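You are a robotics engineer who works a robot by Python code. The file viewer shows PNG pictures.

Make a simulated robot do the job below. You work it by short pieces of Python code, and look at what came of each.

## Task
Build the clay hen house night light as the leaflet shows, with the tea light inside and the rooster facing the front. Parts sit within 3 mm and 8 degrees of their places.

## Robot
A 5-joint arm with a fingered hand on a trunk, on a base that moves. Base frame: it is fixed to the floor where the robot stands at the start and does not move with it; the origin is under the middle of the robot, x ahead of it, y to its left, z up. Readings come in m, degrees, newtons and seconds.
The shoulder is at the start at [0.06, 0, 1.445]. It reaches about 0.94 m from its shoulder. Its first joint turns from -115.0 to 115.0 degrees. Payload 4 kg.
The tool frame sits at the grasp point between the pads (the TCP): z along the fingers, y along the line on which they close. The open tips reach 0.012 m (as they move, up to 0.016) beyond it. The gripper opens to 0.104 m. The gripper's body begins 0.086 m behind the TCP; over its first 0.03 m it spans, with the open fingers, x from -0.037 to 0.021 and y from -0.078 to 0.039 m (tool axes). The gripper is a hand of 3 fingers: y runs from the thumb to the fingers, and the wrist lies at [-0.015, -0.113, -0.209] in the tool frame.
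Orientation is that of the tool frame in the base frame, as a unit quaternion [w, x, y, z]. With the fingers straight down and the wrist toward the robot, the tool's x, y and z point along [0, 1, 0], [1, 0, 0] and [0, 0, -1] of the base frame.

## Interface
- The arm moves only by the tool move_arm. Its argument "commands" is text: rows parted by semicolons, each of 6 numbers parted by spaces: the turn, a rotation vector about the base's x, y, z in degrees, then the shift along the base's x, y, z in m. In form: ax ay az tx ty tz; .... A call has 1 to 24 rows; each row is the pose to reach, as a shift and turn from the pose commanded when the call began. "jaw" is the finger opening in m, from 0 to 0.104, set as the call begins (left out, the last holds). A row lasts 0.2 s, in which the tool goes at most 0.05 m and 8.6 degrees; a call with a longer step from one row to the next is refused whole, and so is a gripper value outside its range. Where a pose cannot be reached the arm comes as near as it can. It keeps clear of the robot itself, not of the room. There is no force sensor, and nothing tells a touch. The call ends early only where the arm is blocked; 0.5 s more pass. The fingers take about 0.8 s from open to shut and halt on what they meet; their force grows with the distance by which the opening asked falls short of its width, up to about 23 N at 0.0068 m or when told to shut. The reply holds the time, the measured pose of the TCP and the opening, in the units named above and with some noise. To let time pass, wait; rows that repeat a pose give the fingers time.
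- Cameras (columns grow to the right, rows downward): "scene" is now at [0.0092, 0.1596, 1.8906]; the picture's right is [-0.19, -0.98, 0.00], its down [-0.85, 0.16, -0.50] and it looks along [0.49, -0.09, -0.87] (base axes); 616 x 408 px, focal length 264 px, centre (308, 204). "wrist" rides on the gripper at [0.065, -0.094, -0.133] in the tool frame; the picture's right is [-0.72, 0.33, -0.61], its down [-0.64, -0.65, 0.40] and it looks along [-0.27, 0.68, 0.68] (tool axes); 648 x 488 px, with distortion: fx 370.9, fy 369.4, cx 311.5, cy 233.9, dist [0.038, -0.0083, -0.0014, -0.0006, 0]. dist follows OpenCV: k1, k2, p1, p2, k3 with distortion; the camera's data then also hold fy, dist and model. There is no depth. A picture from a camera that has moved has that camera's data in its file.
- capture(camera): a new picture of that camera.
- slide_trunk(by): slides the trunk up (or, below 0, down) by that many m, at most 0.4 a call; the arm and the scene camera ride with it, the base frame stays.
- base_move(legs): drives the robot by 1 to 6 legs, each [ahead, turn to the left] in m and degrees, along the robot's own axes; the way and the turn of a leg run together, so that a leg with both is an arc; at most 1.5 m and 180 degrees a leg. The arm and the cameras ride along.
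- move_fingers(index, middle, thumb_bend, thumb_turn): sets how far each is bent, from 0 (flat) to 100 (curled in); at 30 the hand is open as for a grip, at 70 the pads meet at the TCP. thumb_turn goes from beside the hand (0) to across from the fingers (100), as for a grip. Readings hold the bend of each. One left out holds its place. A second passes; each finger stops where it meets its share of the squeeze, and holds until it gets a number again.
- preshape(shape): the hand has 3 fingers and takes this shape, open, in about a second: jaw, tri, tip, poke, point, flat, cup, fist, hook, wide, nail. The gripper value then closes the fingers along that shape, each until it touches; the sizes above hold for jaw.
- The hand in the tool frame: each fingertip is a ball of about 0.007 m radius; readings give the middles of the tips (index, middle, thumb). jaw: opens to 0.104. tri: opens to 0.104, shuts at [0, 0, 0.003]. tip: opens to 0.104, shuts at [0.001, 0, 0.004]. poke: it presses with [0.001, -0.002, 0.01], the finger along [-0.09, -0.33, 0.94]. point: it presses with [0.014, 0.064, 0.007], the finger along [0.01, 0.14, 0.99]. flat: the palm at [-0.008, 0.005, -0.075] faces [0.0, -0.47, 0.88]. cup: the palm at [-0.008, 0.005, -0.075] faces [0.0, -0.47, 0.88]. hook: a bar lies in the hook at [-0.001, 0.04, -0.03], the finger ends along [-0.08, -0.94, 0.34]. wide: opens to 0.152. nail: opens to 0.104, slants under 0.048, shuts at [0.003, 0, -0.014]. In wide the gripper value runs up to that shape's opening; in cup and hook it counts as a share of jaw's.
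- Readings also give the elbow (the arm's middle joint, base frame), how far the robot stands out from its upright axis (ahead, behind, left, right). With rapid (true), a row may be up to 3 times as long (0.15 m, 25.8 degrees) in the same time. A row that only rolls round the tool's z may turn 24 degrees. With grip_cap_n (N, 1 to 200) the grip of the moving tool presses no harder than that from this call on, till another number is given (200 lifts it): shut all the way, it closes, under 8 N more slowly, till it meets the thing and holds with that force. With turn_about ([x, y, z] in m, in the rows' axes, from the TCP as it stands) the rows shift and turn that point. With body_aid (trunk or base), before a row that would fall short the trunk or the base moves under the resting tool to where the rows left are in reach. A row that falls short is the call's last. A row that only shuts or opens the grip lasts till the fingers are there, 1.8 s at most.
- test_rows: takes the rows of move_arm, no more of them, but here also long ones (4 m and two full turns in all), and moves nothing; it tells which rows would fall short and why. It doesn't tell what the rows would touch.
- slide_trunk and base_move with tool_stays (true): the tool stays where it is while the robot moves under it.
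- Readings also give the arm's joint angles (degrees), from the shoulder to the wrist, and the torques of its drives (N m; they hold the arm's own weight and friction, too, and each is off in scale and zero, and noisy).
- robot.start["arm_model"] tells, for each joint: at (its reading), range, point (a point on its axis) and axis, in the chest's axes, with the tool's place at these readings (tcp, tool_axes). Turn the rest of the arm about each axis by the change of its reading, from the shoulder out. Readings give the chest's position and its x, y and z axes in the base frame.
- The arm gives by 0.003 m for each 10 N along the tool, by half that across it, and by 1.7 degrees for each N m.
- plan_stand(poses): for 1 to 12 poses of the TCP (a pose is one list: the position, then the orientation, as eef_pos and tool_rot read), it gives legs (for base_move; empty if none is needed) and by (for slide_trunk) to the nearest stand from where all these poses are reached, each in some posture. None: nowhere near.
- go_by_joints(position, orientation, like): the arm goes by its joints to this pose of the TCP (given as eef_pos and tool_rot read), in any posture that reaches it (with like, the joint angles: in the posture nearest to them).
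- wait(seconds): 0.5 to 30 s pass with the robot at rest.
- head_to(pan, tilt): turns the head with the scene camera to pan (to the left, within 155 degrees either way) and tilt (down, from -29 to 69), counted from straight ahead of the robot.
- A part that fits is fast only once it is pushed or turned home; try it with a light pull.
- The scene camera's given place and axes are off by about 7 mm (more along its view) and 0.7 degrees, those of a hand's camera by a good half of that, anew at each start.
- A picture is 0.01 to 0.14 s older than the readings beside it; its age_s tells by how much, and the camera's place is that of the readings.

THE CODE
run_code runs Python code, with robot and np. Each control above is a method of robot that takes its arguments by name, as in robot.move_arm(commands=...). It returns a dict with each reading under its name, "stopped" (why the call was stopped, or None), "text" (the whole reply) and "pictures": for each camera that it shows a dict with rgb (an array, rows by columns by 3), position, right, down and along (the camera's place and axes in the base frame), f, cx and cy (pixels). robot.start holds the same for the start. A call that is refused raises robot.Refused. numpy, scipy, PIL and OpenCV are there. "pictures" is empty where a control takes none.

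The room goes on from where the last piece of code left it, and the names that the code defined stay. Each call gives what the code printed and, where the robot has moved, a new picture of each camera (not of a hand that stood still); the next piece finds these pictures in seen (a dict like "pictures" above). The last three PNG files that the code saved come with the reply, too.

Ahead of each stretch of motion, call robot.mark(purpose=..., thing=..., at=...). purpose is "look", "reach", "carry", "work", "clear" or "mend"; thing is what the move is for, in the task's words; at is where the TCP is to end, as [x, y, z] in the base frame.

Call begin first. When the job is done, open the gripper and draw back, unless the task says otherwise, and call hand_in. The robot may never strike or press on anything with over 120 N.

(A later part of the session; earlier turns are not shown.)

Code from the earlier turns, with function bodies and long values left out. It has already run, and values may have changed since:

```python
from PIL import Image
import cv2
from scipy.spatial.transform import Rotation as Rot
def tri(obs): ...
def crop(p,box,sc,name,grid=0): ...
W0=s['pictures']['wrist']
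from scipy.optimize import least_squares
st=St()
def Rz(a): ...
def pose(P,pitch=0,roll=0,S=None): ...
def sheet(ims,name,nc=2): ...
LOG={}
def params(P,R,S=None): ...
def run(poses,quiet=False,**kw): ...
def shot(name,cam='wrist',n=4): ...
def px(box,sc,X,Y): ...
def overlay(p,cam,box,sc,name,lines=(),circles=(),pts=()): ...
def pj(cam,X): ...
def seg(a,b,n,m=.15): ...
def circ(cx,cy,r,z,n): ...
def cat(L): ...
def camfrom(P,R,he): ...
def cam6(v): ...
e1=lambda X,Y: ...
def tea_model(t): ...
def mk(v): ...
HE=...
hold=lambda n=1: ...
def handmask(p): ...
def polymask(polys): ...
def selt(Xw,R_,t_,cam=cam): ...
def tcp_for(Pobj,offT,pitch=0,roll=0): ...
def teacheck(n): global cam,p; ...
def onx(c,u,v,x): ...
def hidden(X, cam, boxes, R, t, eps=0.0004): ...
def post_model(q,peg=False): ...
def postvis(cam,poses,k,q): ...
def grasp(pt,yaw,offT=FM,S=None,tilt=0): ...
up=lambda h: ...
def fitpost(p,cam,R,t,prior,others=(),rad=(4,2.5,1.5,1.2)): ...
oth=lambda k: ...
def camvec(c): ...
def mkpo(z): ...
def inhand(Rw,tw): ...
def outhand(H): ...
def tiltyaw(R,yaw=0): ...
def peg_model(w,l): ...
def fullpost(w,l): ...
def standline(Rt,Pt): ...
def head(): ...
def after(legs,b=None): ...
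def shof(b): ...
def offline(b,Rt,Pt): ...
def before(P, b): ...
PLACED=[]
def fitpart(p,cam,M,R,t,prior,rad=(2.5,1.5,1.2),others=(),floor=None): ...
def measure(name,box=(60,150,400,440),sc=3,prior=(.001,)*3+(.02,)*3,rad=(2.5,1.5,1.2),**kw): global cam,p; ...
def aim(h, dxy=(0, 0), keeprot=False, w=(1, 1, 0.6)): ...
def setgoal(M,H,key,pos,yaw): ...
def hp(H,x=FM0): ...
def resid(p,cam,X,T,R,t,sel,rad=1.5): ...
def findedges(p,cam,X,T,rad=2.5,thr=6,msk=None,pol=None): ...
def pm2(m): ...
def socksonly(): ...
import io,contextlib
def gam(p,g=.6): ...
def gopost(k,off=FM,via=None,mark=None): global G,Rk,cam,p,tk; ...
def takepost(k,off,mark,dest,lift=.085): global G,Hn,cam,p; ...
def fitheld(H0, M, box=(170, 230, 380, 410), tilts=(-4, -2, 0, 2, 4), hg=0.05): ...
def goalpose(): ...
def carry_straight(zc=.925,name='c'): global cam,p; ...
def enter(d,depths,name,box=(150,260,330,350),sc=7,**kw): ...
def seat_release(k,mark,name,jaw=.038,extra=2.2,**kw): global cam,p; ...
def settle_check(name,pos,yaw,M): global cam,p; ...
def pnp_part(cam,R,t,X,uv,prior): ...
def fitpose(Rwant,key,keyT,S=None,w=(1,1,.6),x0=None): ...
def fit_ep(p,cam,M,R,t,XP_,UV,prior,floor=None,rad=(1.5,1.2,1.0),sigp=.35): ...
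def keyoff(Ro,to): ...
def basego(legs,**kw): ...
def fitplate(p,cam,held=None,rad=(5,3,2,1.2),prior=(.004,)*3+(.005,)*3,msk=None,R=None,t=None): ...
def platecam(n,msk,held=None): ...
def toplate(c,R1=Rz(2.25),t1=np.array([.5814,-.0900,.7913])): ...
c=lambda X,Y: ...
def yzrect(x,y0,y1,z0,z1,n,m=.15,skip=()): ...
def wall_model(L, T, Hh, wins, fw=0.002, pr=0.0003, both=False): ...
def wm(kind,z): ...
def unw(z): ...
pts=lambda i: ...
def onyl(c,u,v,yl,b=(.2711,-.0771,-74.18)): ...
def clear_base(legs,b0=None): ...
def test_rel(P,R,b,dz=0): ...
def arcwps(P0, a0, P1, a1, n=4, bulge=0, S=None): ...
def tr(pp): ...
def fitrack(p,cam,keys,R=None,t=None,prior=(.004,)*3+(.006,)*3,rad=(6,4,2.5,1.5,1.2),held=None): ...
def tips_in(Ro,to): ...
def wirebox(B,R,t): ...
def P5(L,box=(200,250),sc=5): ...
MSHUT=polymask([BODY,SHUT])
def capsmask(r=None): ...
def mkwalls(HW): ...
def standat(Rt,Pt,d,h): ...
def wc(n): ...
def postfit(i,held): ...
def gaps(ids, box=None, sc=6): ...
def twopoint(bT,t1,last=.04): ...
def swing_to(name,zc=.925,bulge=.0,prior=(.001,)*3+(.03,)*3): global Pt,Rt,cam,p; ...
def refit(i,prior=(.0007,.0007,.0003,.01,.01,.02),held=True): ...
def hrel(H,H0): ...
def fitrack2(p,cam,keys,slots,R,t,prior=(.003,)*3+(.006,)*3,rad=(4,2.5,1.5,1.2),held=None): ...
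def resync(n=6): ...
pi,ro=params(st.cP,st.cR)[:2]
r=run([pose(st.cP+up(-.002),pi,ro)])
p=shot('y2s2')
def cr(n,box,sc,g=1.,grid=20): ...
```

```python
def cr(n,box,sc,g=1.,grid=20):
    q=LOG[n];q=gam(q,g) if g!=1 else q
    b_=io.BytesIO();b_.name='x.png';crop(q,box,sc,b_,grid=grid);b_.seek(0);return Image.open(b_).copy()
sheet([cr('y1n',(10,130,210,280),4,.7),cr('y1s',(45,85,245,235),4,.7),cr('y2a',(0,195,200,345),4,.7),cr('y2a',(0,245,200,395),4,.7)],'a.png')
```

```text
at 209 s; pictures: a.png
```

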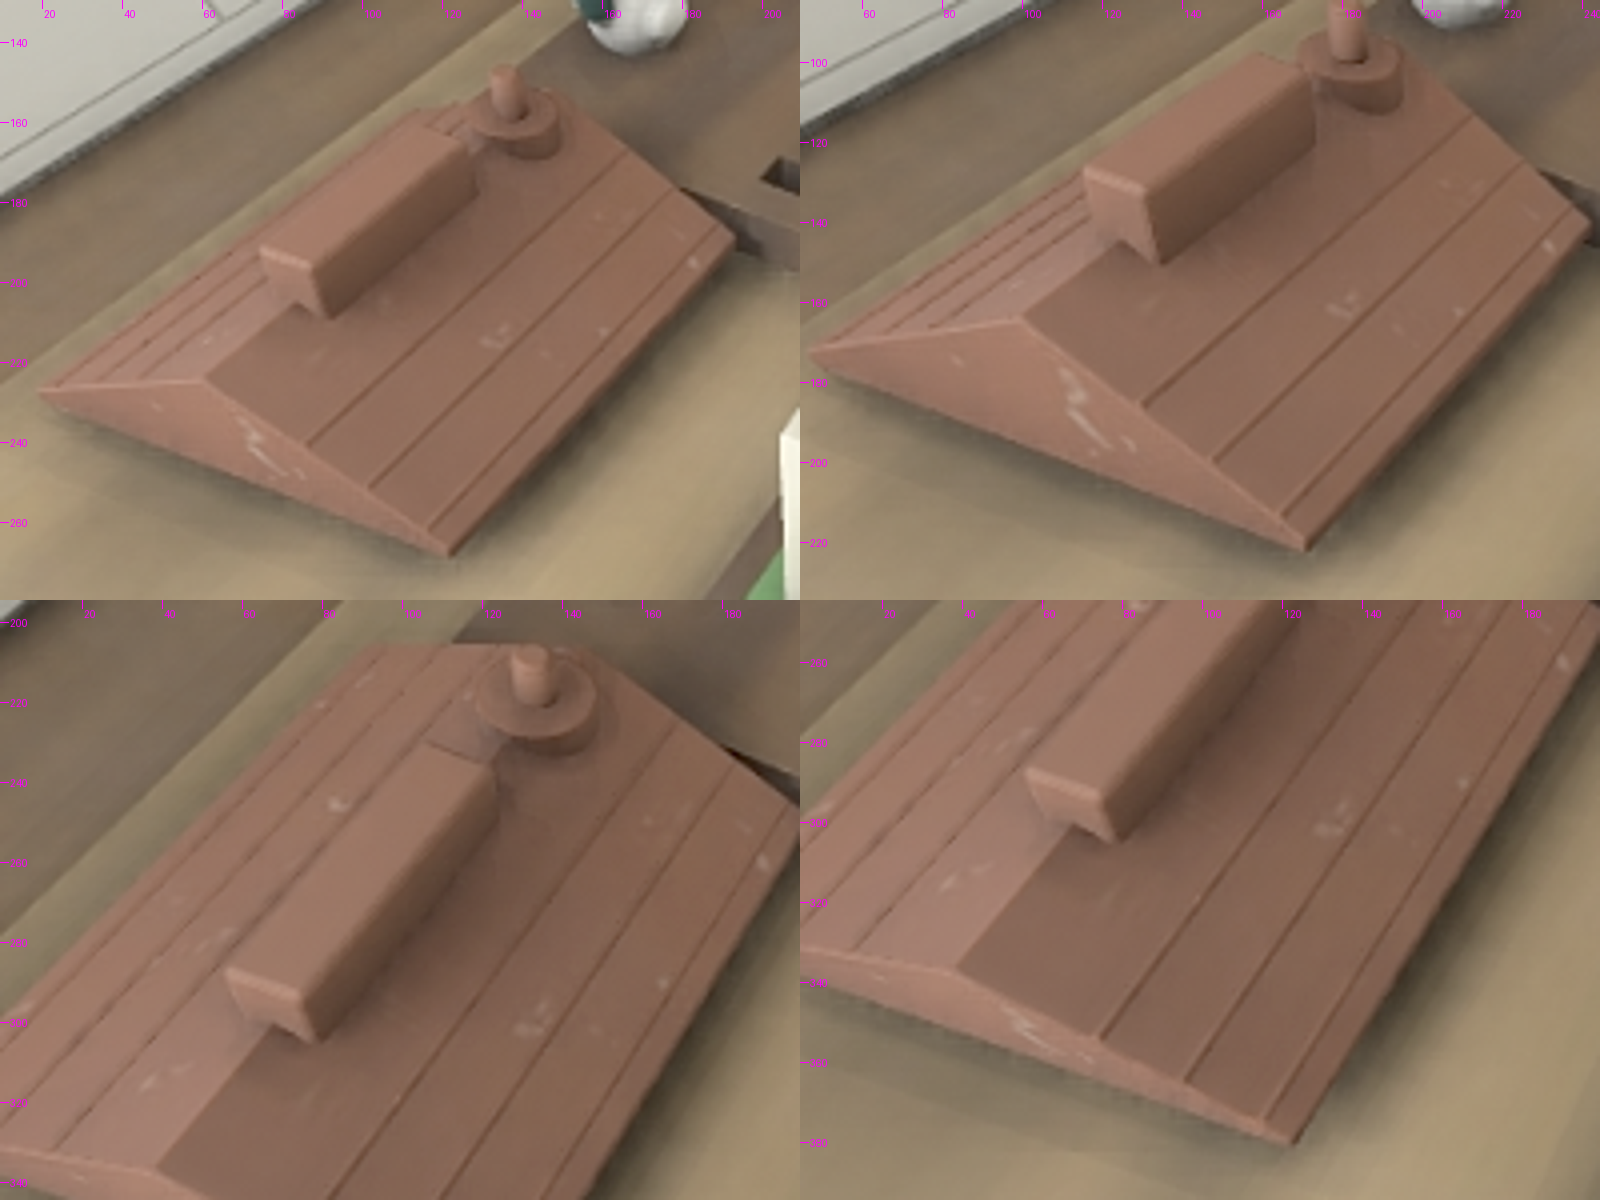

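```python
PLALL=list(PLACED)
PC={}
def pcam(n,npl,held=None,msk=None):
    global PLACED
    q=LOG[n];c=camfrom(q['cP'],q['cR'],HE);PLACED=PLALL[:npl]
    D=q['cR']@q['R'].T
    try:
        with contextlib.redirect_stdout(io.StringIO()):R1,t1,P_=fitplate(q,c,held,msk=MSHUT if msk is None else msk,R=D@st.Rp0,t=q['cP']+D@(st.tp0+[.0005,.002,0]-q['P']))
    finally: PLACED=list(PLALL)
    Cm=np.stack([c['right'],c['down'],c['along']],1);PC[n]=cam6(np.r_[R1.T@(c['position']-t1),Rot.from_matrix(R1.T@Cm).as_rotvec()]);return len(P_)
Y1M=MSHUT.copy();cv2.fillPoly(Y1M,[np.array([(240,360),(247,280),(330,300),(360,380),(345,393)])],0)
Y2M=MSHUT.copy();cv2.fillPoly(Y2M,[np.array([(223,348),(248,283),(330,300),(350,372),(328,384)])],0)
BM=MSHUT.copy();cv2.fillPoly(BM,[np.array([(172,286),(180,272),(270,246),(345,330),(345,380),(266,382)])],0)
RM=MSHUT.copy();cv2.fillPoly(RM,[np.array([(190,308),(246,251),(330,300),(355,380),(308,394)])],0)
for n,npl,m in[('y1n',4,Y1M),('y1a',4,Y1M),('y1d',4,Y1M),('y1s',4,Y1M),('y2n',7,Y2M),('y2a',7,Y2M),('y2b',7,Y2M),('y2g2',7,Y2M),('ba',5,BM),('bd',5,BM),('bgd',5,BM),('ra',6,RM)]:
    print(n,pcam(n,npl,msk=m),(PC[n]['position']*1000).round(1))
def pc(n): return LOG[n]|PC[n]
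A=lambda X,Y:(pc('y1n'),*px((10,130),4,X,Y))
B=lambda X,Y:(pc('y1s'),*px((45,85),4,X-800,Y))
C=lambda X,Y:(pc('y2a'),*px((0,195),4,X,Y-600))
D_=lambda X,Y:(pc('y2a'),*px((0,245),4,X-800,Y-600))
for nm,ob in dict(apexL=[A(205,380),B(1024,317),D_(960,970)],FLbot=[A(450,557),B(1308,551),D_(1294,1146)],BLtop=[A(38,390),B(810,353)],FRtop=[A(734,234),B(1591,222),C(802,808)],hFL=[A(312,264),B(1145,187),C(302,990)],hBL=[A(260,249),B(1084,168),C(226,968)],hFLbase=[A(331,319),B(1160,264),C(316,1042)],hFRbase=[A(479,190),B(1315,143),C(498,822)],peg=[A(506,76),C(531,657)]).items():
    X,e=tri(ob);print(nm,(X*1000).round(1),np.round(np.array(e)*1000,1))
```

```text
y1n 337 [-52.9 130.9 285.7]
y1a 252 [  1.  135.2 286.5]
y1d 262 [  0.1 138.2 267.3]
y1s 193 [  0.9 137.8 204.7]
y2n 327 [-23.2  23.2 284.3]
y2a 195 [ 55.2  35.8 283.8]
y2b 266 [ 32.2  37.3 272.8]
y2g2 200 [ 33.6  27.8 222.3]
ba 333 [-66.2  89.7 240.4]
bd 326 [-60.4  97.9 231.8]
bgd 246 [-62.9  99.4 172. ]
ra 383 [-126.9   53.3  273.1]
apexL [171.9 -28.8  21.6] [0.3 0.1 0.2]
FLbot [121.6 -28.4 -11.3] [0.4 0.3 0.2]
BLtop [225.9 -30.3 -10.9] [0.6 0.6]
FRtop [ 124.  -154.6  -11.8] [0.4 1.4 1. ]
hFL [167.4 -58.   33.5] [0.2 0.2 0. ]
hBL [179.1 -57.2  33.3] [0.2 0.4 0.2]
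hFLbase [166.5 -56.8  17.9] [0.3 0.3 0.5]
hFRbase [ 165.3 -107.2   19. ] [1.1 0.7 0.7]
peg [ 173.8 -134.2   34.7] [0.4 0.4]
at 209 s; pictures: none, as the robot has not moved
```

```python
def roof_model(z,dense=1):
    a,l,e,h,hw,hl,hy,ht,by,br,bz,pr_,pz,s1,s2,s3=z
    zs=lambda x:h-(h-e)*abs(x)/a
    S=[];tag=[]
    def add(s,t):S.append(s);tag.extend([t]*len(s[0]))
    for sx in(-1,1):
        add(seg((sx*a,-l,0),(sx*a,l,0),20,.04),'eb');add(seg((sx*a,-l,e),(sx*a,l,e),20,.04),'et')
        for sy in(-1,1): add(seg((sx*a,sy*l,e),(0,sy*l,h),12,.08),'g')
        for s in(s1,s2,s3): add(seg((sx*s,-l,zs(s)+.0002),(sx*s,l,zs(s)+.0002),8,.06),'s')
        add(seg((sx*hw,hy-hl,ht),(sx*hw,hy+hl,ht),10,.08),'h');add(seg((sx*hw,hy-hl,zs(hw)),(sx*hw,hy+hl,zs(hw)),10,.08),'h')
        for sy in(-1,1): add(seg((sx*hw,hy+sy*hl,zs(hw)),(sx*hw,hy+sy*hl,ht),3,.25),'h')
    for sy in(-1,1):
        add(seg((-a,sy*l,0),(a,sy*l,0),20,.05),'gb');add(seg((-hw,hy+sy*hl,ht),(hw,hy+sy*hl,ht),3,.25),'h')
    add(seg((0,hy+hl,h),(0,l,h),6,.12),'r');add(circ(0,by,br,bz,20),'b')
    return (*cat(S),np.array(tag))
def roof_hidden(X,c,z):
    # X, c in the roof frame: ray against the prism, the handle and the boss with its peg
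    a,l,e,h,hw,hl,hy,ht,by,br,bz,pr_,pz=z[:13];d=c-X;L=np.linalg.norm(d,axis=1);d=d/L[:,None];hid=np.zeros(len(X),bool)
    for t in np.r_[np.arange(.001,.02,.0007),np.arange(.02,.14,.002)]:
        Q=X+d*t;x,y,w=Q.T;m=.0003
        hid|=(abs(x)<a-m)&(abs(y)<l-m)&(w>m)&(w<h-(h-e)*abs(x)/a-m)
        hid|=(abs(x)<hw-m)&(abs(y-hy)<hl-m)&(w>0.01)&(w<ht-m)
        r_=np.hypot(x,y-by);hid|=((r_<br-m)&(w>.01)&(w<bz-m))|((r_<pr_+.0005)&(w>.01)&(w<pz+.0005))
    return hid
RZ=np.array([.0515,.0625,.002,.0335,.0065,.025,.009,.046,-.043,.0105,.0365,.0038,.048,.021,.034,.047])
RP=np.array([.1733,-.0915,-.0118,0.])
ims=[]
for n,box in(('y1n',(10,130,210,280)),('y2a',(0,195,220,395))):
    X,T,tag=roof_model(RZ);c=PC[n];v=~roof_hidden(X,Rz(-RP[3])@(c['position']-RP[:3]),RZ)
    im=overlay(gam(LOG[n],.7),c,box,4,None,pts=(X@Rz(RP[3]).T+RP[:3])[v]);ims.append(im.crop((0,0,880,800)))
sheet(ims,'a.png')
```

```text
at 209 s; pictures: a.png
```

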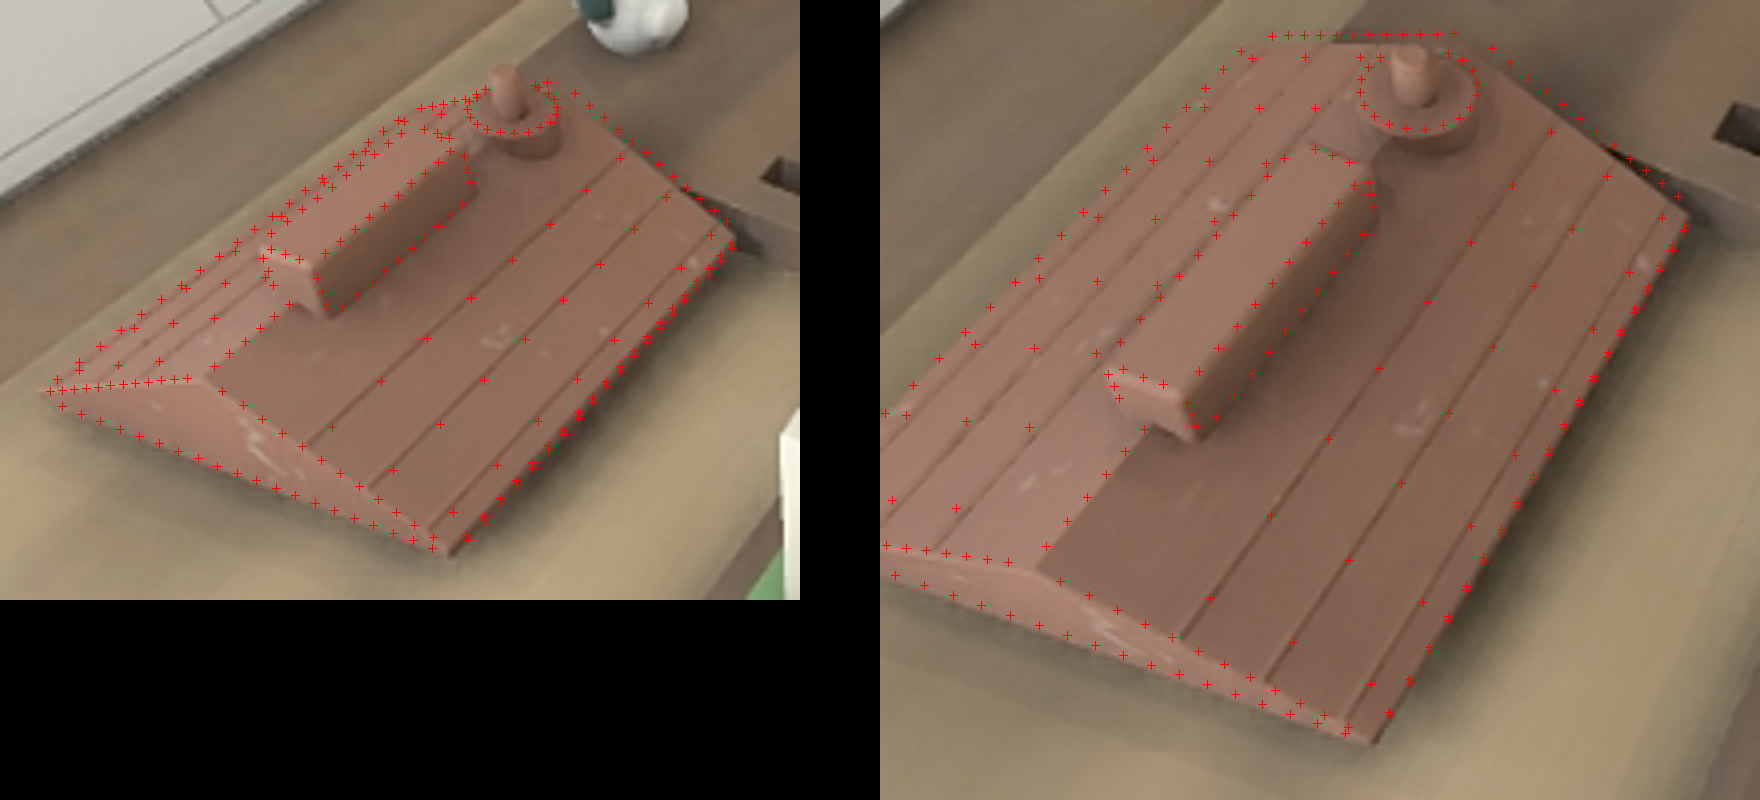

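```python
ims=[];nm=[]
for n,q in LOG.items():
    if 'cP' not in q: continue
    c=camfrom(q['P'],q['R'],HE);Xc=st.tp0+st.Rp0@(RP[:3]+up(.015));d=Xc-c['position'];u=pj(c,Xc)[0]
    if d@c['along']>0 and 40<u[0]<610 and 30<u[1]<460 and MSHUT[int(u[1]),int(u[0])]:
        nm.append(n);print(n,u.round(0),(d/np.linalg.norm(d)).round(2),round(np.linalg.norm(d),2))
```

```text
w1 [195. 108.] [ 0.67 -0.2  -0.72] 0.54
w2 [196. 365.] [ 0.57 -0.3  -0.76] 0.41
w4 [479. 390.] [ 0.45 -0.74 -0.49] 0.33
w9 [313. 197.] [ 0.67 -0.38 -0.64] 0.41
w9b [313. 197.] [ 0.67 -0.38 -0.64] 0.41
w14 [347. 182.] [ 0.8  -0.41 -0.43] 0.38
w15 [353. 181.] [ 0.81 -0.42 -0.41] 0.38
w16 [353. 180.] [ 0.81 -0.42 -0.41] 0.38
w17 [352. 179.] [ 0.81 -0.42 -0.41] 0.38
w18 [353. 179.] [ 0.81 -0.42 -0.41] 0.38
w19 [360. 178.] [ 0.82 -0.42 -0.39] 0.37
w20 [365. 179.] [ 0.82 -0.42 -0.38] 0.37
w21 [361. 180.] [ 0.82 -0.42 -0.39] 0.37
w22 [366. 179.] [ 0.82 -0.42 -0.38] 0.37
cB [251. 186.] [ 0.76 -0.35 -0.54] 0.37
B1 [297. 233.] [ 0.76 -0.48 -0.43] 0.33
B2 [308. 232.] [ 0.77 -0.49 -0.41] 0.32
B3 [299. 230.] [ 0.77 -0.49 -0.4 ] 0.32
B4 [304. 227.] [ 0.78 -0.5  -0.39] 0.32
B5 [312. 226.] [ 0.78 -0.5  -0.37] 0.32
B6 [313. 226.] [ 0.79 -0.5  -0.37] 0.32
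pickC [229.  58.] [ 0.82 -0.19 -0.54] 0.25
heldC [161.  67.] [ 0.73 -0.17 -0.66] 0.28
C1 [196. 121.] [ 0.18 -0.1  -0.98] 0.32
C2 [198. 120.] [ 0.18 -0.11 -0.98] 0.32
pickA [160. 167.] [ 0.61 -0.05 -0.79] 0.24
pickA2 [191. 146.] [ 0.68 -0.05 -0.73] 0.22
pickA3 [190. 144.] [ 0.68 -0.05 -0.73] 0.22
heldA [113. 193.] [ 0.51 -0.04 -0.86] 0.29
cA [198. 132.] [ 0.71 -0.08 -0.7 ] 0.35
y1n [116. 196.] [ 0.55 -0.51 -0.67] 0.43
y1a [169. 211.] [ 0.45 -0.55 -0.7 ] 0.4
y1b [168. 197.] [ 0.46 -0.57 -0.68] 0.39
y1d [165. 193.] [ 0.47 -0.57 -0.67] 0.39
y1e [165. 190.] [ 0.47 -0.58 -0.67] 0.39
y1f [160. 146.] [ 0.51 -0.63 -0.58] 0.36
y1s [161. 141.] [ 0.51 -0.64 -0.57] 0.35
y1r [159. 138.] [ 0.52 -0.64 -0.57] 0.35
ba [281. 279.] [ 0.65 -0.45 -0.62] 0.38
rl [476. 391.] [ 0.49 -0.67 -0.56] 0.48
y2a [107. 272.] [ 0.37 -0.37 -0.85] 0.33
y2b [ 51. 247.] [ 0.44 -0.37 -0.82] 0.33
y2d [ 52. 248.] [ 0.44 -0.38 -0.82] 0.33
y2e [ 50. 247.] [ 0.44 -0.38 -0.82] 0.33
y2f [ 49. 240.] [ 0.45 -0.39 -0.81] 0.32
at 209 s; pictures: none, as the robot has not moved
```

```python
sheet([cr('pickA2',(90,50,310,250),4,.7),cr('heldA',(10,100,230,300),4,.7),cr('pickC',(120,0,340,200),4,.7),cr('C1',(90,20,310,220),4,.7)],'a.png')
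```

```text
at 209 s; pictures: a.png
```

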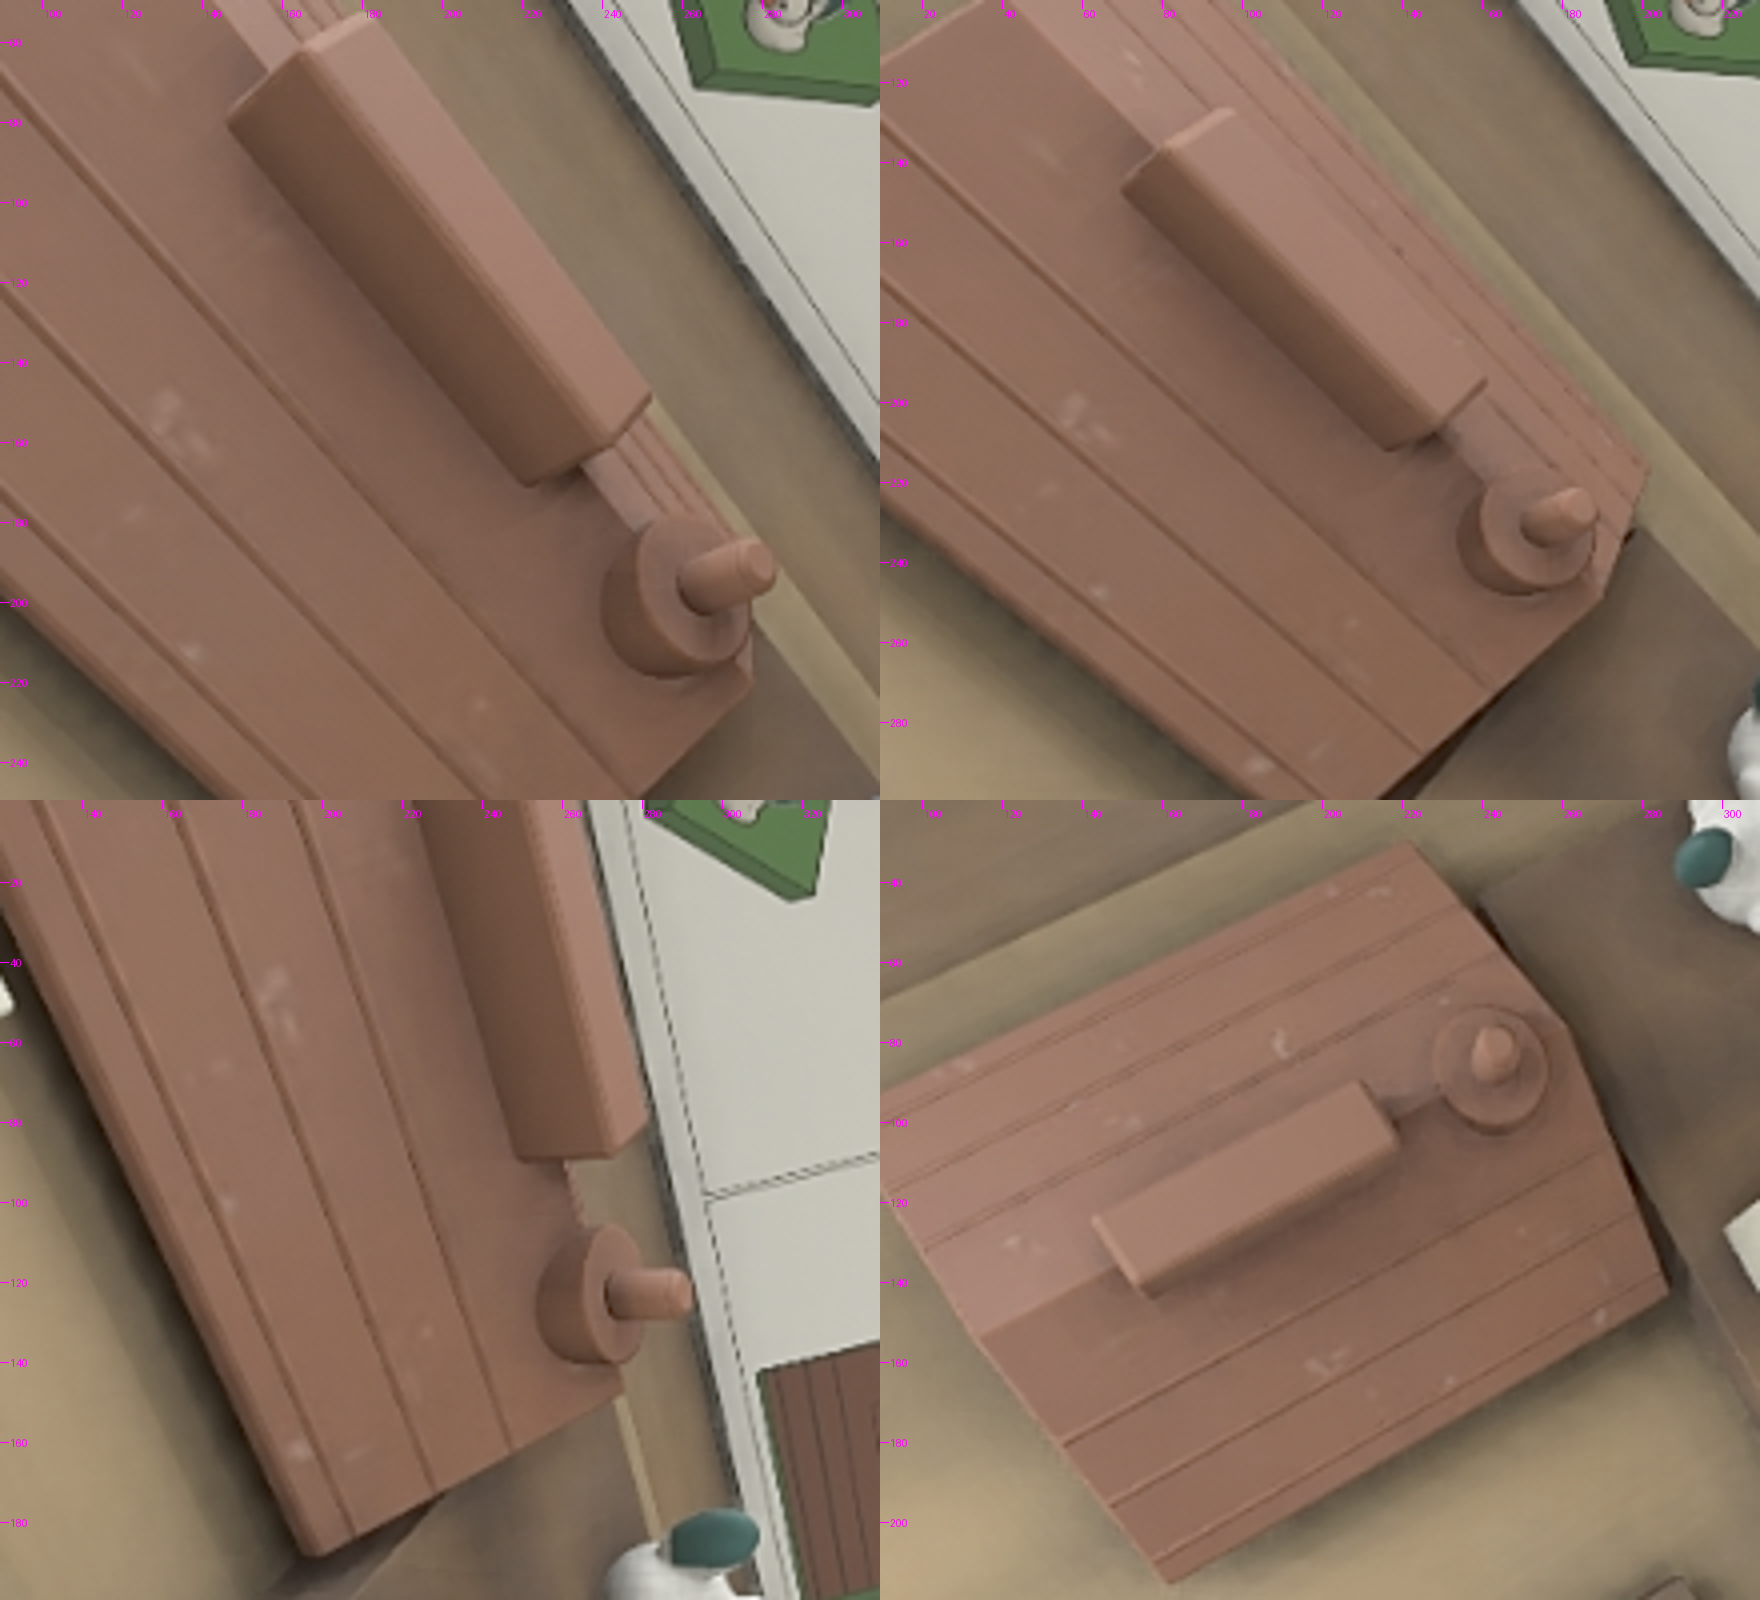

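```python
def rawcam(n):
    q=LOG[n];c=camfrom(q['P'],q['R'],HE);Cm=np.stack([c['right'],c['down'],c['along']],1);t=st.tp0+[.0005,.002,0]
    return cam6(np.r_[st.Rp0.T@(c['position']-t),Rot.from_matrix(st.Rp0.T@Cm).as_rotvec()])
V1=['y1n','y1a','y1s','y2a','y2b','y2g2'];V2=['pickA2','heldA','pickC','C1','rl','bl']
for n in V2: PC[n]=rawcam(n)
VV=V1+V2;free=[0,1,2,3,4,5,6,7,8,9,10]
def camd(c,d):
    Cm=Rot.from_rotvec(d[3:]).as_matrix()@np.stack([c['right'],c['down'],c['along']],1);return cam6(np.r_[c['position']+d[:3],Rot.from_matrix(Cm).as_rotvec()])
def unpack(x):
    z=RZ.copy();z[free]=x[:11];return z,x[11:15],Rot.from_rotvec([x[15],x[16],np.radians(x[14])*0]).as_matrix()@Rz(np.degrees(x[14]))
x=np.r_[RZ[free],RP[:3],0.,0,0,np.zeros(6*len(VV))]
sdv=np.concatenate([[.0004]*3+[.002]*3 if n in V1 else [.003]*3+[.008]*3 for n in VV])
for ra in(6,4,3,2,1.3,1.1):
    z,rp,Rr_=unpack(x);X,T,tag=roof_model(z);OB=[]
    for i,n in enumerate(VV):
        c=camd(PC[n],x[17+6*i:23+6*i]);v=~roof_hidden(X,Rr_.T@(c['position']-rp[:3]),z)&(tag!='s')&(tag!='et')|((tag=='et')&(X[:,0]>0)&~roof_hidden(X,Rr_.T@(c['position']-rp[:3]),z))
        if ra>2.5: v&=np.isin(tag,['eb','et','gb','g'])
        uv,nn,ok=findedges(LOG[n],c,X@Rr_.T+rp[:3],T@Rr_.T,rad=ra,thr=3.5,msk=MSHUT);OB.append((uv,nn,ok&v))
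    def f(x):
        z,rp,Rr_=unpack(x);X=roof_model(z)[0]@Rr_.T+rp[:3];o=[]
        for i,n in enumerate(VV):
            uv,nn,ok=OB[i];e=((pj(camd(PC[n],x[17+6*i:23+6*i]),X[ok])-uv[ok])*nn[ok]).sum(1)/.4;o.append(np.sign(e)*np.sqrt(4*np.log1p(e*e/4)))
        return np.concatenate(o+[x[17:]/sdv,(x[:11]-RZ[free])/.003])
    o=least_squares(f,x,x_scale=1e-3,max_nfev=12);x=o.x
    print(ra,len(o.fun),np.median(abs(o.fun))*.4)
sd=np.sqrt(np.diag(np.linalg.inv(o.jac.T@o.jac)))
print((x[:14]*1000).round(2),np.degrees(x[14:17]).round(2));print((sd[:14]*1000).round(2));print((x[17:].reshape(-1,6)*[1000,1000,1000,57.3,57.3,57.3]).round(1))
RZ2,rp,RR=unpack(x);RT=rp[:3].copy();PC2={n:camd(PC[n],x[17+6*i:23+6*i]) for i,n in enumerate(VV)}
X=roof_model(RZ2)[0]@RR.T+RT
sheet([overlay(gam(LOG[n],.7),PC2[n],box,4,None,pts=X[OB[VV.index(n)][2]]) for n,box in(('y2a',(0,195,220,395)),('C1',(90,20,310,220)))],'a.png')
sheet([cr('B6',(240,150,380,290),6,.5),cr('w22',(290,110,430,250),6,.5)],'b.png')
```

```text
6 930 0.2573629035542438
4 918 0.21019233586738367
3 953 0.19863105785525592
2 1441 0.24793495507811084
1.3 1403 0.23349056699465073
1.1 1407 0.2110173620362578
[ 48.79  61.13   4.97  34.08   6.67  26.13   7.62  46.59 -43.37  10.54  37.3  172.09 -89.86 -12.87] [-0.07 -0.02  0.94]
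[0.16 0.19 0.15 0.13 0.03 0.09 0.07 0.16 0.14 0.05 0.14 0.55 0.58 0.81]
[[ 0.   0.   0.3 -0.   0.1  0. ]
 [-0.4 -0.1 -0.3  0.   0.   0.2]
 [-0.1  0.3  0.4 -0.2  0.2  0.2]
 [-0.1  0.  -0.1 -0.  -0.2 -0.1]
 [ 0.2  0.2  0.3  0.  -0.2 -0.2]
 [ 0.4 -0.5 -0.7  0.   0.1 -0.2]
 [ 3.1  3.2  1.9 -0.3  0.6 -0.2]
 [-0.5  0.8 -1.4  0.1 -0.3  0.1]
 [ 7.3  1.4  2.5 -0.3  0.9 -0.5]
 [-5.2  1.8  0.3 -0.   0.1 -0.4]
 [ 2.   1.  -1.3 -0.2 -0.1 -0.2]
 [-5.8 -1.   7.3  1.  -0.5  0.5]]
at 209 s; pictures: a.png, b.png
```

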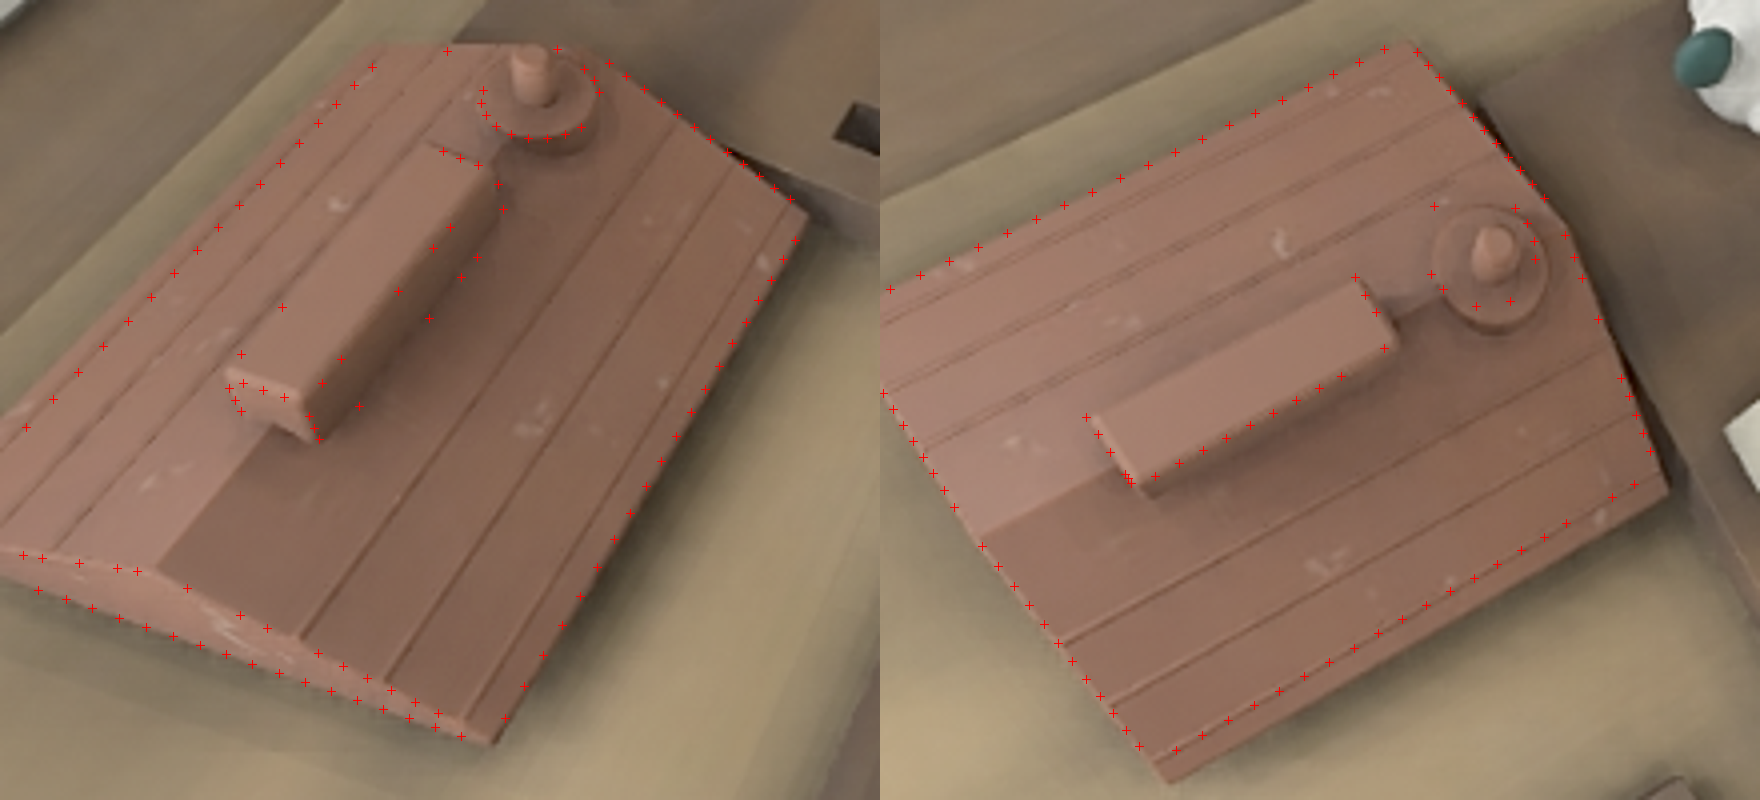

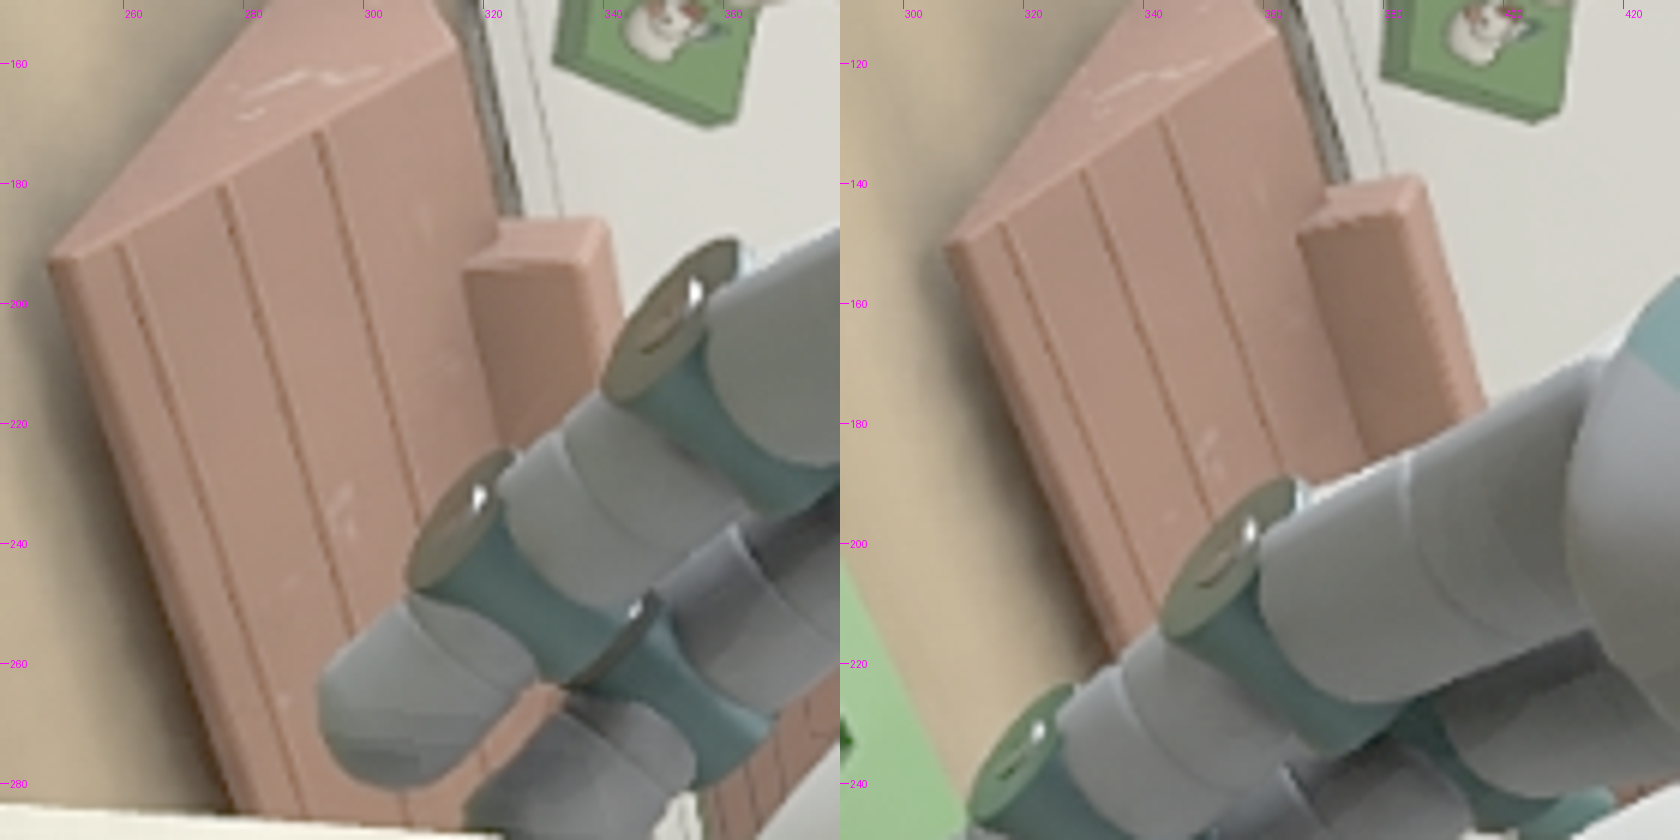

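```python
def rpts(z):
    a,l,e,h,hw,hl,hy,ht,by,br,bz,pr_,pz=z[:13];zs=h-(h-e)*hw/a
    return dict(FLb=(-a,l,0),FRb=(-a,-l,0),BLt=(a,l,e),BRt=(a,-l,e),aL=(0,l,h),aR=(0,-l,h),hL=(-hw,hy+hl,zs),hR=(-hw,hy-hl,zs))
MP={'C1':((90,20),4,880,800,dict(FLb=(1171,1584),FRb=(1669,1293),aL=(981,1339),aR=(1567,1024),BRt=(1410,840),hL=(1146,1298),hR=(1399,1140))),
'heldA':((10,100),4,880,0,dict(aR=(1603,597),BRt=(1651,466),hL=(1122,187),hR=(1393,451))),
'pickA2':((90,50),4,0,0,dict(hL=(229,124),hR=(527,486),aR=(752,686))),
'pickC':((120,0),4,0,800,dict(FRb=(312,1556),aR=(624,1391),hR=(519,1160))),
'y1n':((10,130),4,0,0,dict(aL=(205,380),FLb=(450,557),BLt=(38,390),FRb=(736,240),hL=(331,319),hR=(479,190))),
'y1s':((45,85),4,800,0,dict(aL=(1024,317),FLb=(1308,551),BLt=(810,353),FRb=(1592,229),hL=(1160,264),hR=(1315,143))),
'y2a':((0,195),4,0,0,dict(aL=(160,570),FLb=(494,746),hL=(316,442),hR=(498,222),BRt=(370,45),aR=(578,47),FRb=(809,216))),
'rl':((405,345),5,0,0,dict(FLb=(64,322),FRb=(490,619),hL=(294,160)))}
def fpts(x):
    z,rp,Rr_=unpack(x);Q=rpts(z);o=[]
    for i,n in enumerate(VV):
        if n not in MP: continue
        bx,sc,ox,oy,dd=MP[n];c=camd(PC[n],x[17+6*i:23+6*i])
        o.append((pj(c,np.array([Q[k_] for k_ in dd])@Rr_.T+rp[:3])-np.array([px(bx,sc,X-ox,Y-oy) for X,Y in dd.values()])).ravel()/.5)
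    return np.concatenate(o)
RZ[2]=.003
x=np.r_[RZ[free],RP[:3],0.,0,0,np.zeros(6*len(VV))]
pri=lambda x:np.r_[x[17:]/sdv,(x[:11]-RZ[free])/.003,(x[2]-.003)/.0004]
o=least_squares(lambda x:np.r_[fpts(x),pri(x)],x,x_scale=1e-3);x=o.x;print((x[:14]*1000).round(2),np.degrees(x[14:17]).round(2),np.abs(fpts(x)).mean()*.5)
for ra in(2.5,1.5,1.2,1.1):
    z,rp,Rr_=unpack(x);X,T,tag=roof_model(z);OB=[]
    for i,n in enumerate(VV):
        c=camd(PC[n],x[17+6*i:23+6*i]);v=~roof_hidden(X,Rr_.T@(c['position']-rp[:3]),z)&(tag!='s')&((tag!='et')|(X[:,0]>0))&((tag!='eb')|(X[:,0]<0))
        if n=='bl': v&=False
        uv,nn,ok=findedges(LOG[n],c,X@Rr_.T+rp[:3],T@Rr_.T,rad=ra,thr=3.,msk=MSHUT);OB.append((uv,nn,ok&v))
    def f(x):
        z,rp,Rr_=unpack(x);X=roof_model(z)[0]@Rr_.T+rp[:3];o=[]
        for i,n in enumerate(VV):
            uv,nn,ok=OB[i]
            if ok.sum():e=((pj(camd(PC[n],x[17+6*i:23+6*i]),X[ok])-uv[ok])*nn[ok]).sum(1)/.5;o.append(np.sign(e)*np.sqrt(4*np.log1p(e*e/4)))
        return np.concatenate(o+[fpts(x),pri(x)])
    o=least_squares(f,x,x_scale=1e-3,max_nfev=12);x=o.x
    print(ra,len(o.fun),np.median(abs(o.fun))*.5)
print((x[:14]*1000).round(2),np.degrees(x[14:17]).round(2));print((x[17:].reshape(-1,6)*[1000,1000,1000,57.3,57.3,57.3]).round(1))
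RZ2,rp,RR=unpack(x);RT=rp[:3].copy();PC2={n:camd(PC[n],x[17+6*i:23+6*i]) for i,n in enumerate(VV)}
X=roof_model(RZ2)[0]@RR.T+RT
sheet([overlay(gam(LOG[n],.7),PC2[n],box,4,None,pts=X[OB[VV.index(n)][2]]) for n,box in(('y2a',(0,195,220,395)),('C1',(90,20,310,220)),('pickC',(120,0,340,200)),('pickA2',(90,50,310,250)))],'a.png')
```

```text
[ 51.31  61.75   3.05  32.38   5.86  26.49   6.99  46.   -43.    10.5   36.5  173.96 -91.42 -13.83] [0.24 0.05 0.4 ] 0.42536075575616356
2.5 1533 0.4045545567453074
1.5 1519 0.36824213220874913
1.2 1495 0.3374661142394042
1.1 1474 0.3252517277092976
[ 50.27  60.64   3.2   32.43   6.59  26.03   6.89  44.8  -43.29  10.67  35.34 171.56 -88.43  -9.37] [ 0.14 -0.31  0.38]
[[-0.2 -0.1  0.  -0.  -0.  -0. ]
 [-0.5 -0.1  0.1  0.  -0.   0. ]
 [-0.1 -0.   0.3 -0.1 -0.   0.1]
 [ 0.3  0.3 -0.4 -0.   0.1 -0.1]
 [ 0.2  0.1  0.7  0.  -0.  -0. ]
 [ 0.2 -0.4 -0.6  0.   0.1 -0.1]
 [ 1.2  4.1  0.8 -0.3 -0.1  0. ]
 [-3.3  2.1 -2.   0.1 -0.8  0.1]
 [ 4.6  1.6  0.1 -0.3 -0.2 -0.2]
 [-0.5  4.1 -1.8 -0.2  0.5 -0.3]
 [-1.1 -0.   1.2  0.  -0.1  0.1]
 [ 0.   0.   0.   0.   0.   0. ]]
at 209 s; pictures: a.png
```

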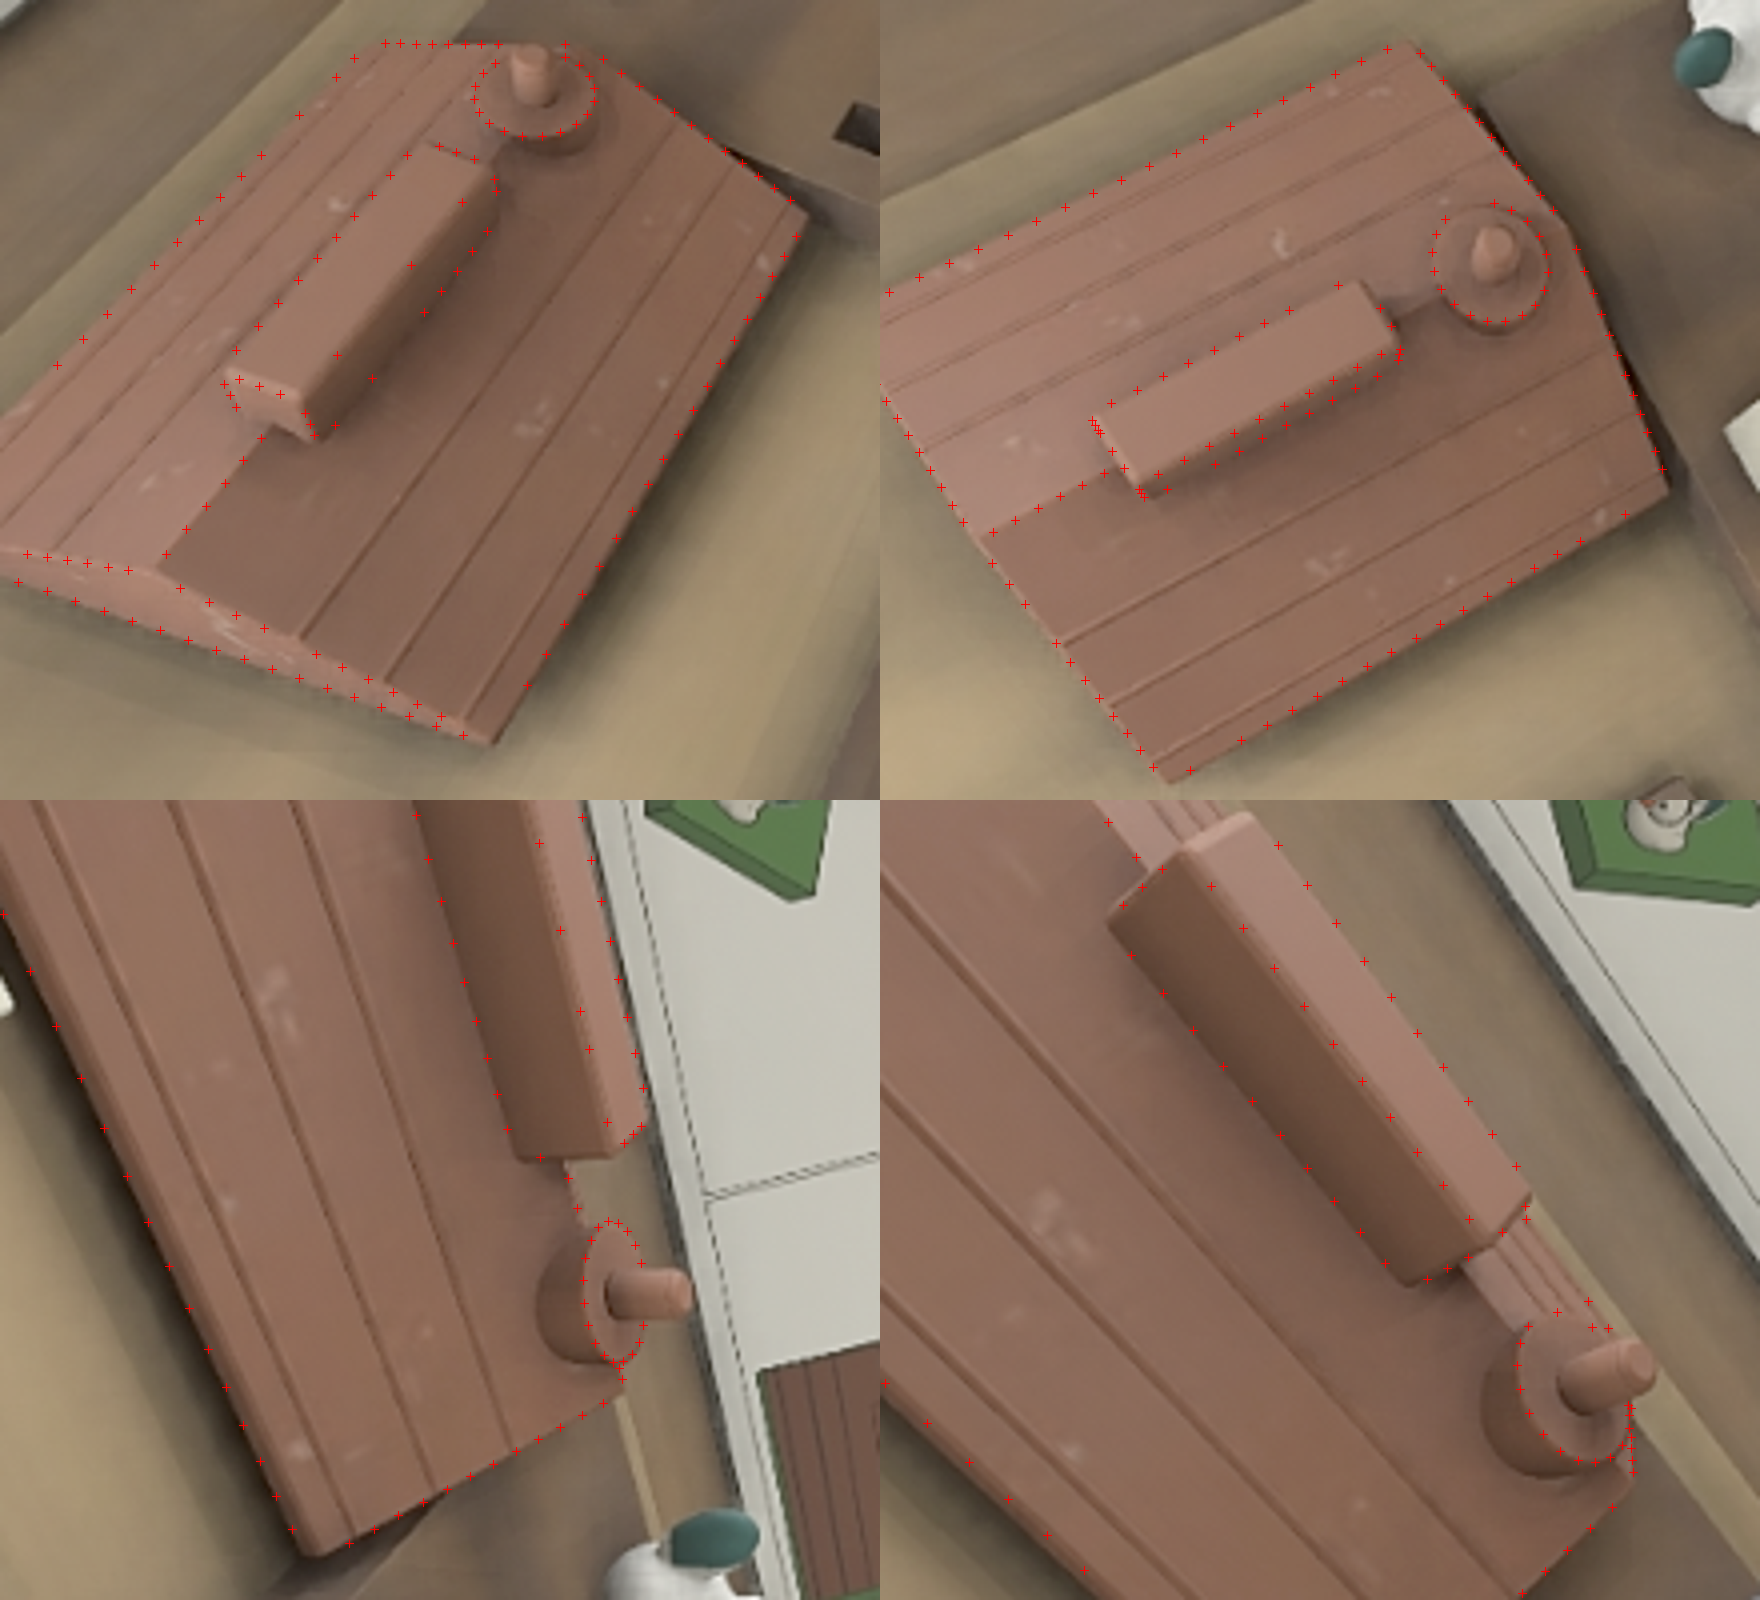

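```python
q=LOG['y2a'];K=np.array([[W0['f'],0,W0['cx']],[0,W0['fy'],W0['cy']],[0,0,1.]]);DI=np.array(W0['dist'])
src=np.array([px((0,0),7,*u) for u in[(28,466),(586,168),(850,617),(416,958)]])
un=cv2.undistortPoints(src.reshape(-1,1,2),K,DI)[:,0]
sc=6;dst=np.array([[10,10],[180,10],[180,120],[10,120]],float)*sc
Hh_=cv2.getPerspectiveTransform(dst.astype(np.float32),un.astype(np.float32))
gx,gy=np.meshgrid(np.arange(190*sc),np.arange(130*sc));G_=np.stack([gx,gy,np.ones_like(gx)],-1).reshape(-1,3)@Hh_.T;G_=G_/G_[:,2:]
uv=cv2.projectPoints(G_,np.zeros(3),np.zeros(3),K,DI)[0].reshape(130*sc,190*sc,2).astype(np.float32)
im=cv2.remap(gam(q,.55)['rgb'],uv[...,0],uv[...,1],cv2.INTER_CUBIC);Image.fromarray(im).save('a.png')
import matplotlib;matplotlib.use('Agg');import matplotlib.pyplot as plt
fig,ax=plt.subplots(2,1,figsize=(14,8));f_=im.astype(float)
pr1=f_[:,30*sc:110*sc].mean(1);xs=55-(np.arange(130*sc)/sc-10)
for c_,nm_ in enumerate('rgb'):ax[0].plot(xs,pr1[:,c_],nm_)
pr1=f_[:,160*sc:175*sc].mean(1);ax[0].plot(xs,pr1[:,1],'k')
pr2=f_[20*sc:45*sc].mean(0);ys=63-(np.arange(190*sc)/sc-10)
for c_,nm_ in enumerate('rgb'):ax[1].plot(ys,pr2[:,c_],nm_)
for a_ in ax:a_.grid();a_.minorticks_on();a_.grid(which='minor',alpha=.3)
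plt.tight_layout();plt.savefig('b.png')
```

```text
Traceback (most recent call last):
  File "code158", line 10, in <module>
    import matplotlib;matplotlib.use('Agg');import matplotlib.pyplot as plt
    ^^^^^^^^^^^^^^^^^
ModuleNotFoundError: No module named 'matplotlib'
at 209 s; pictures: a.png
```

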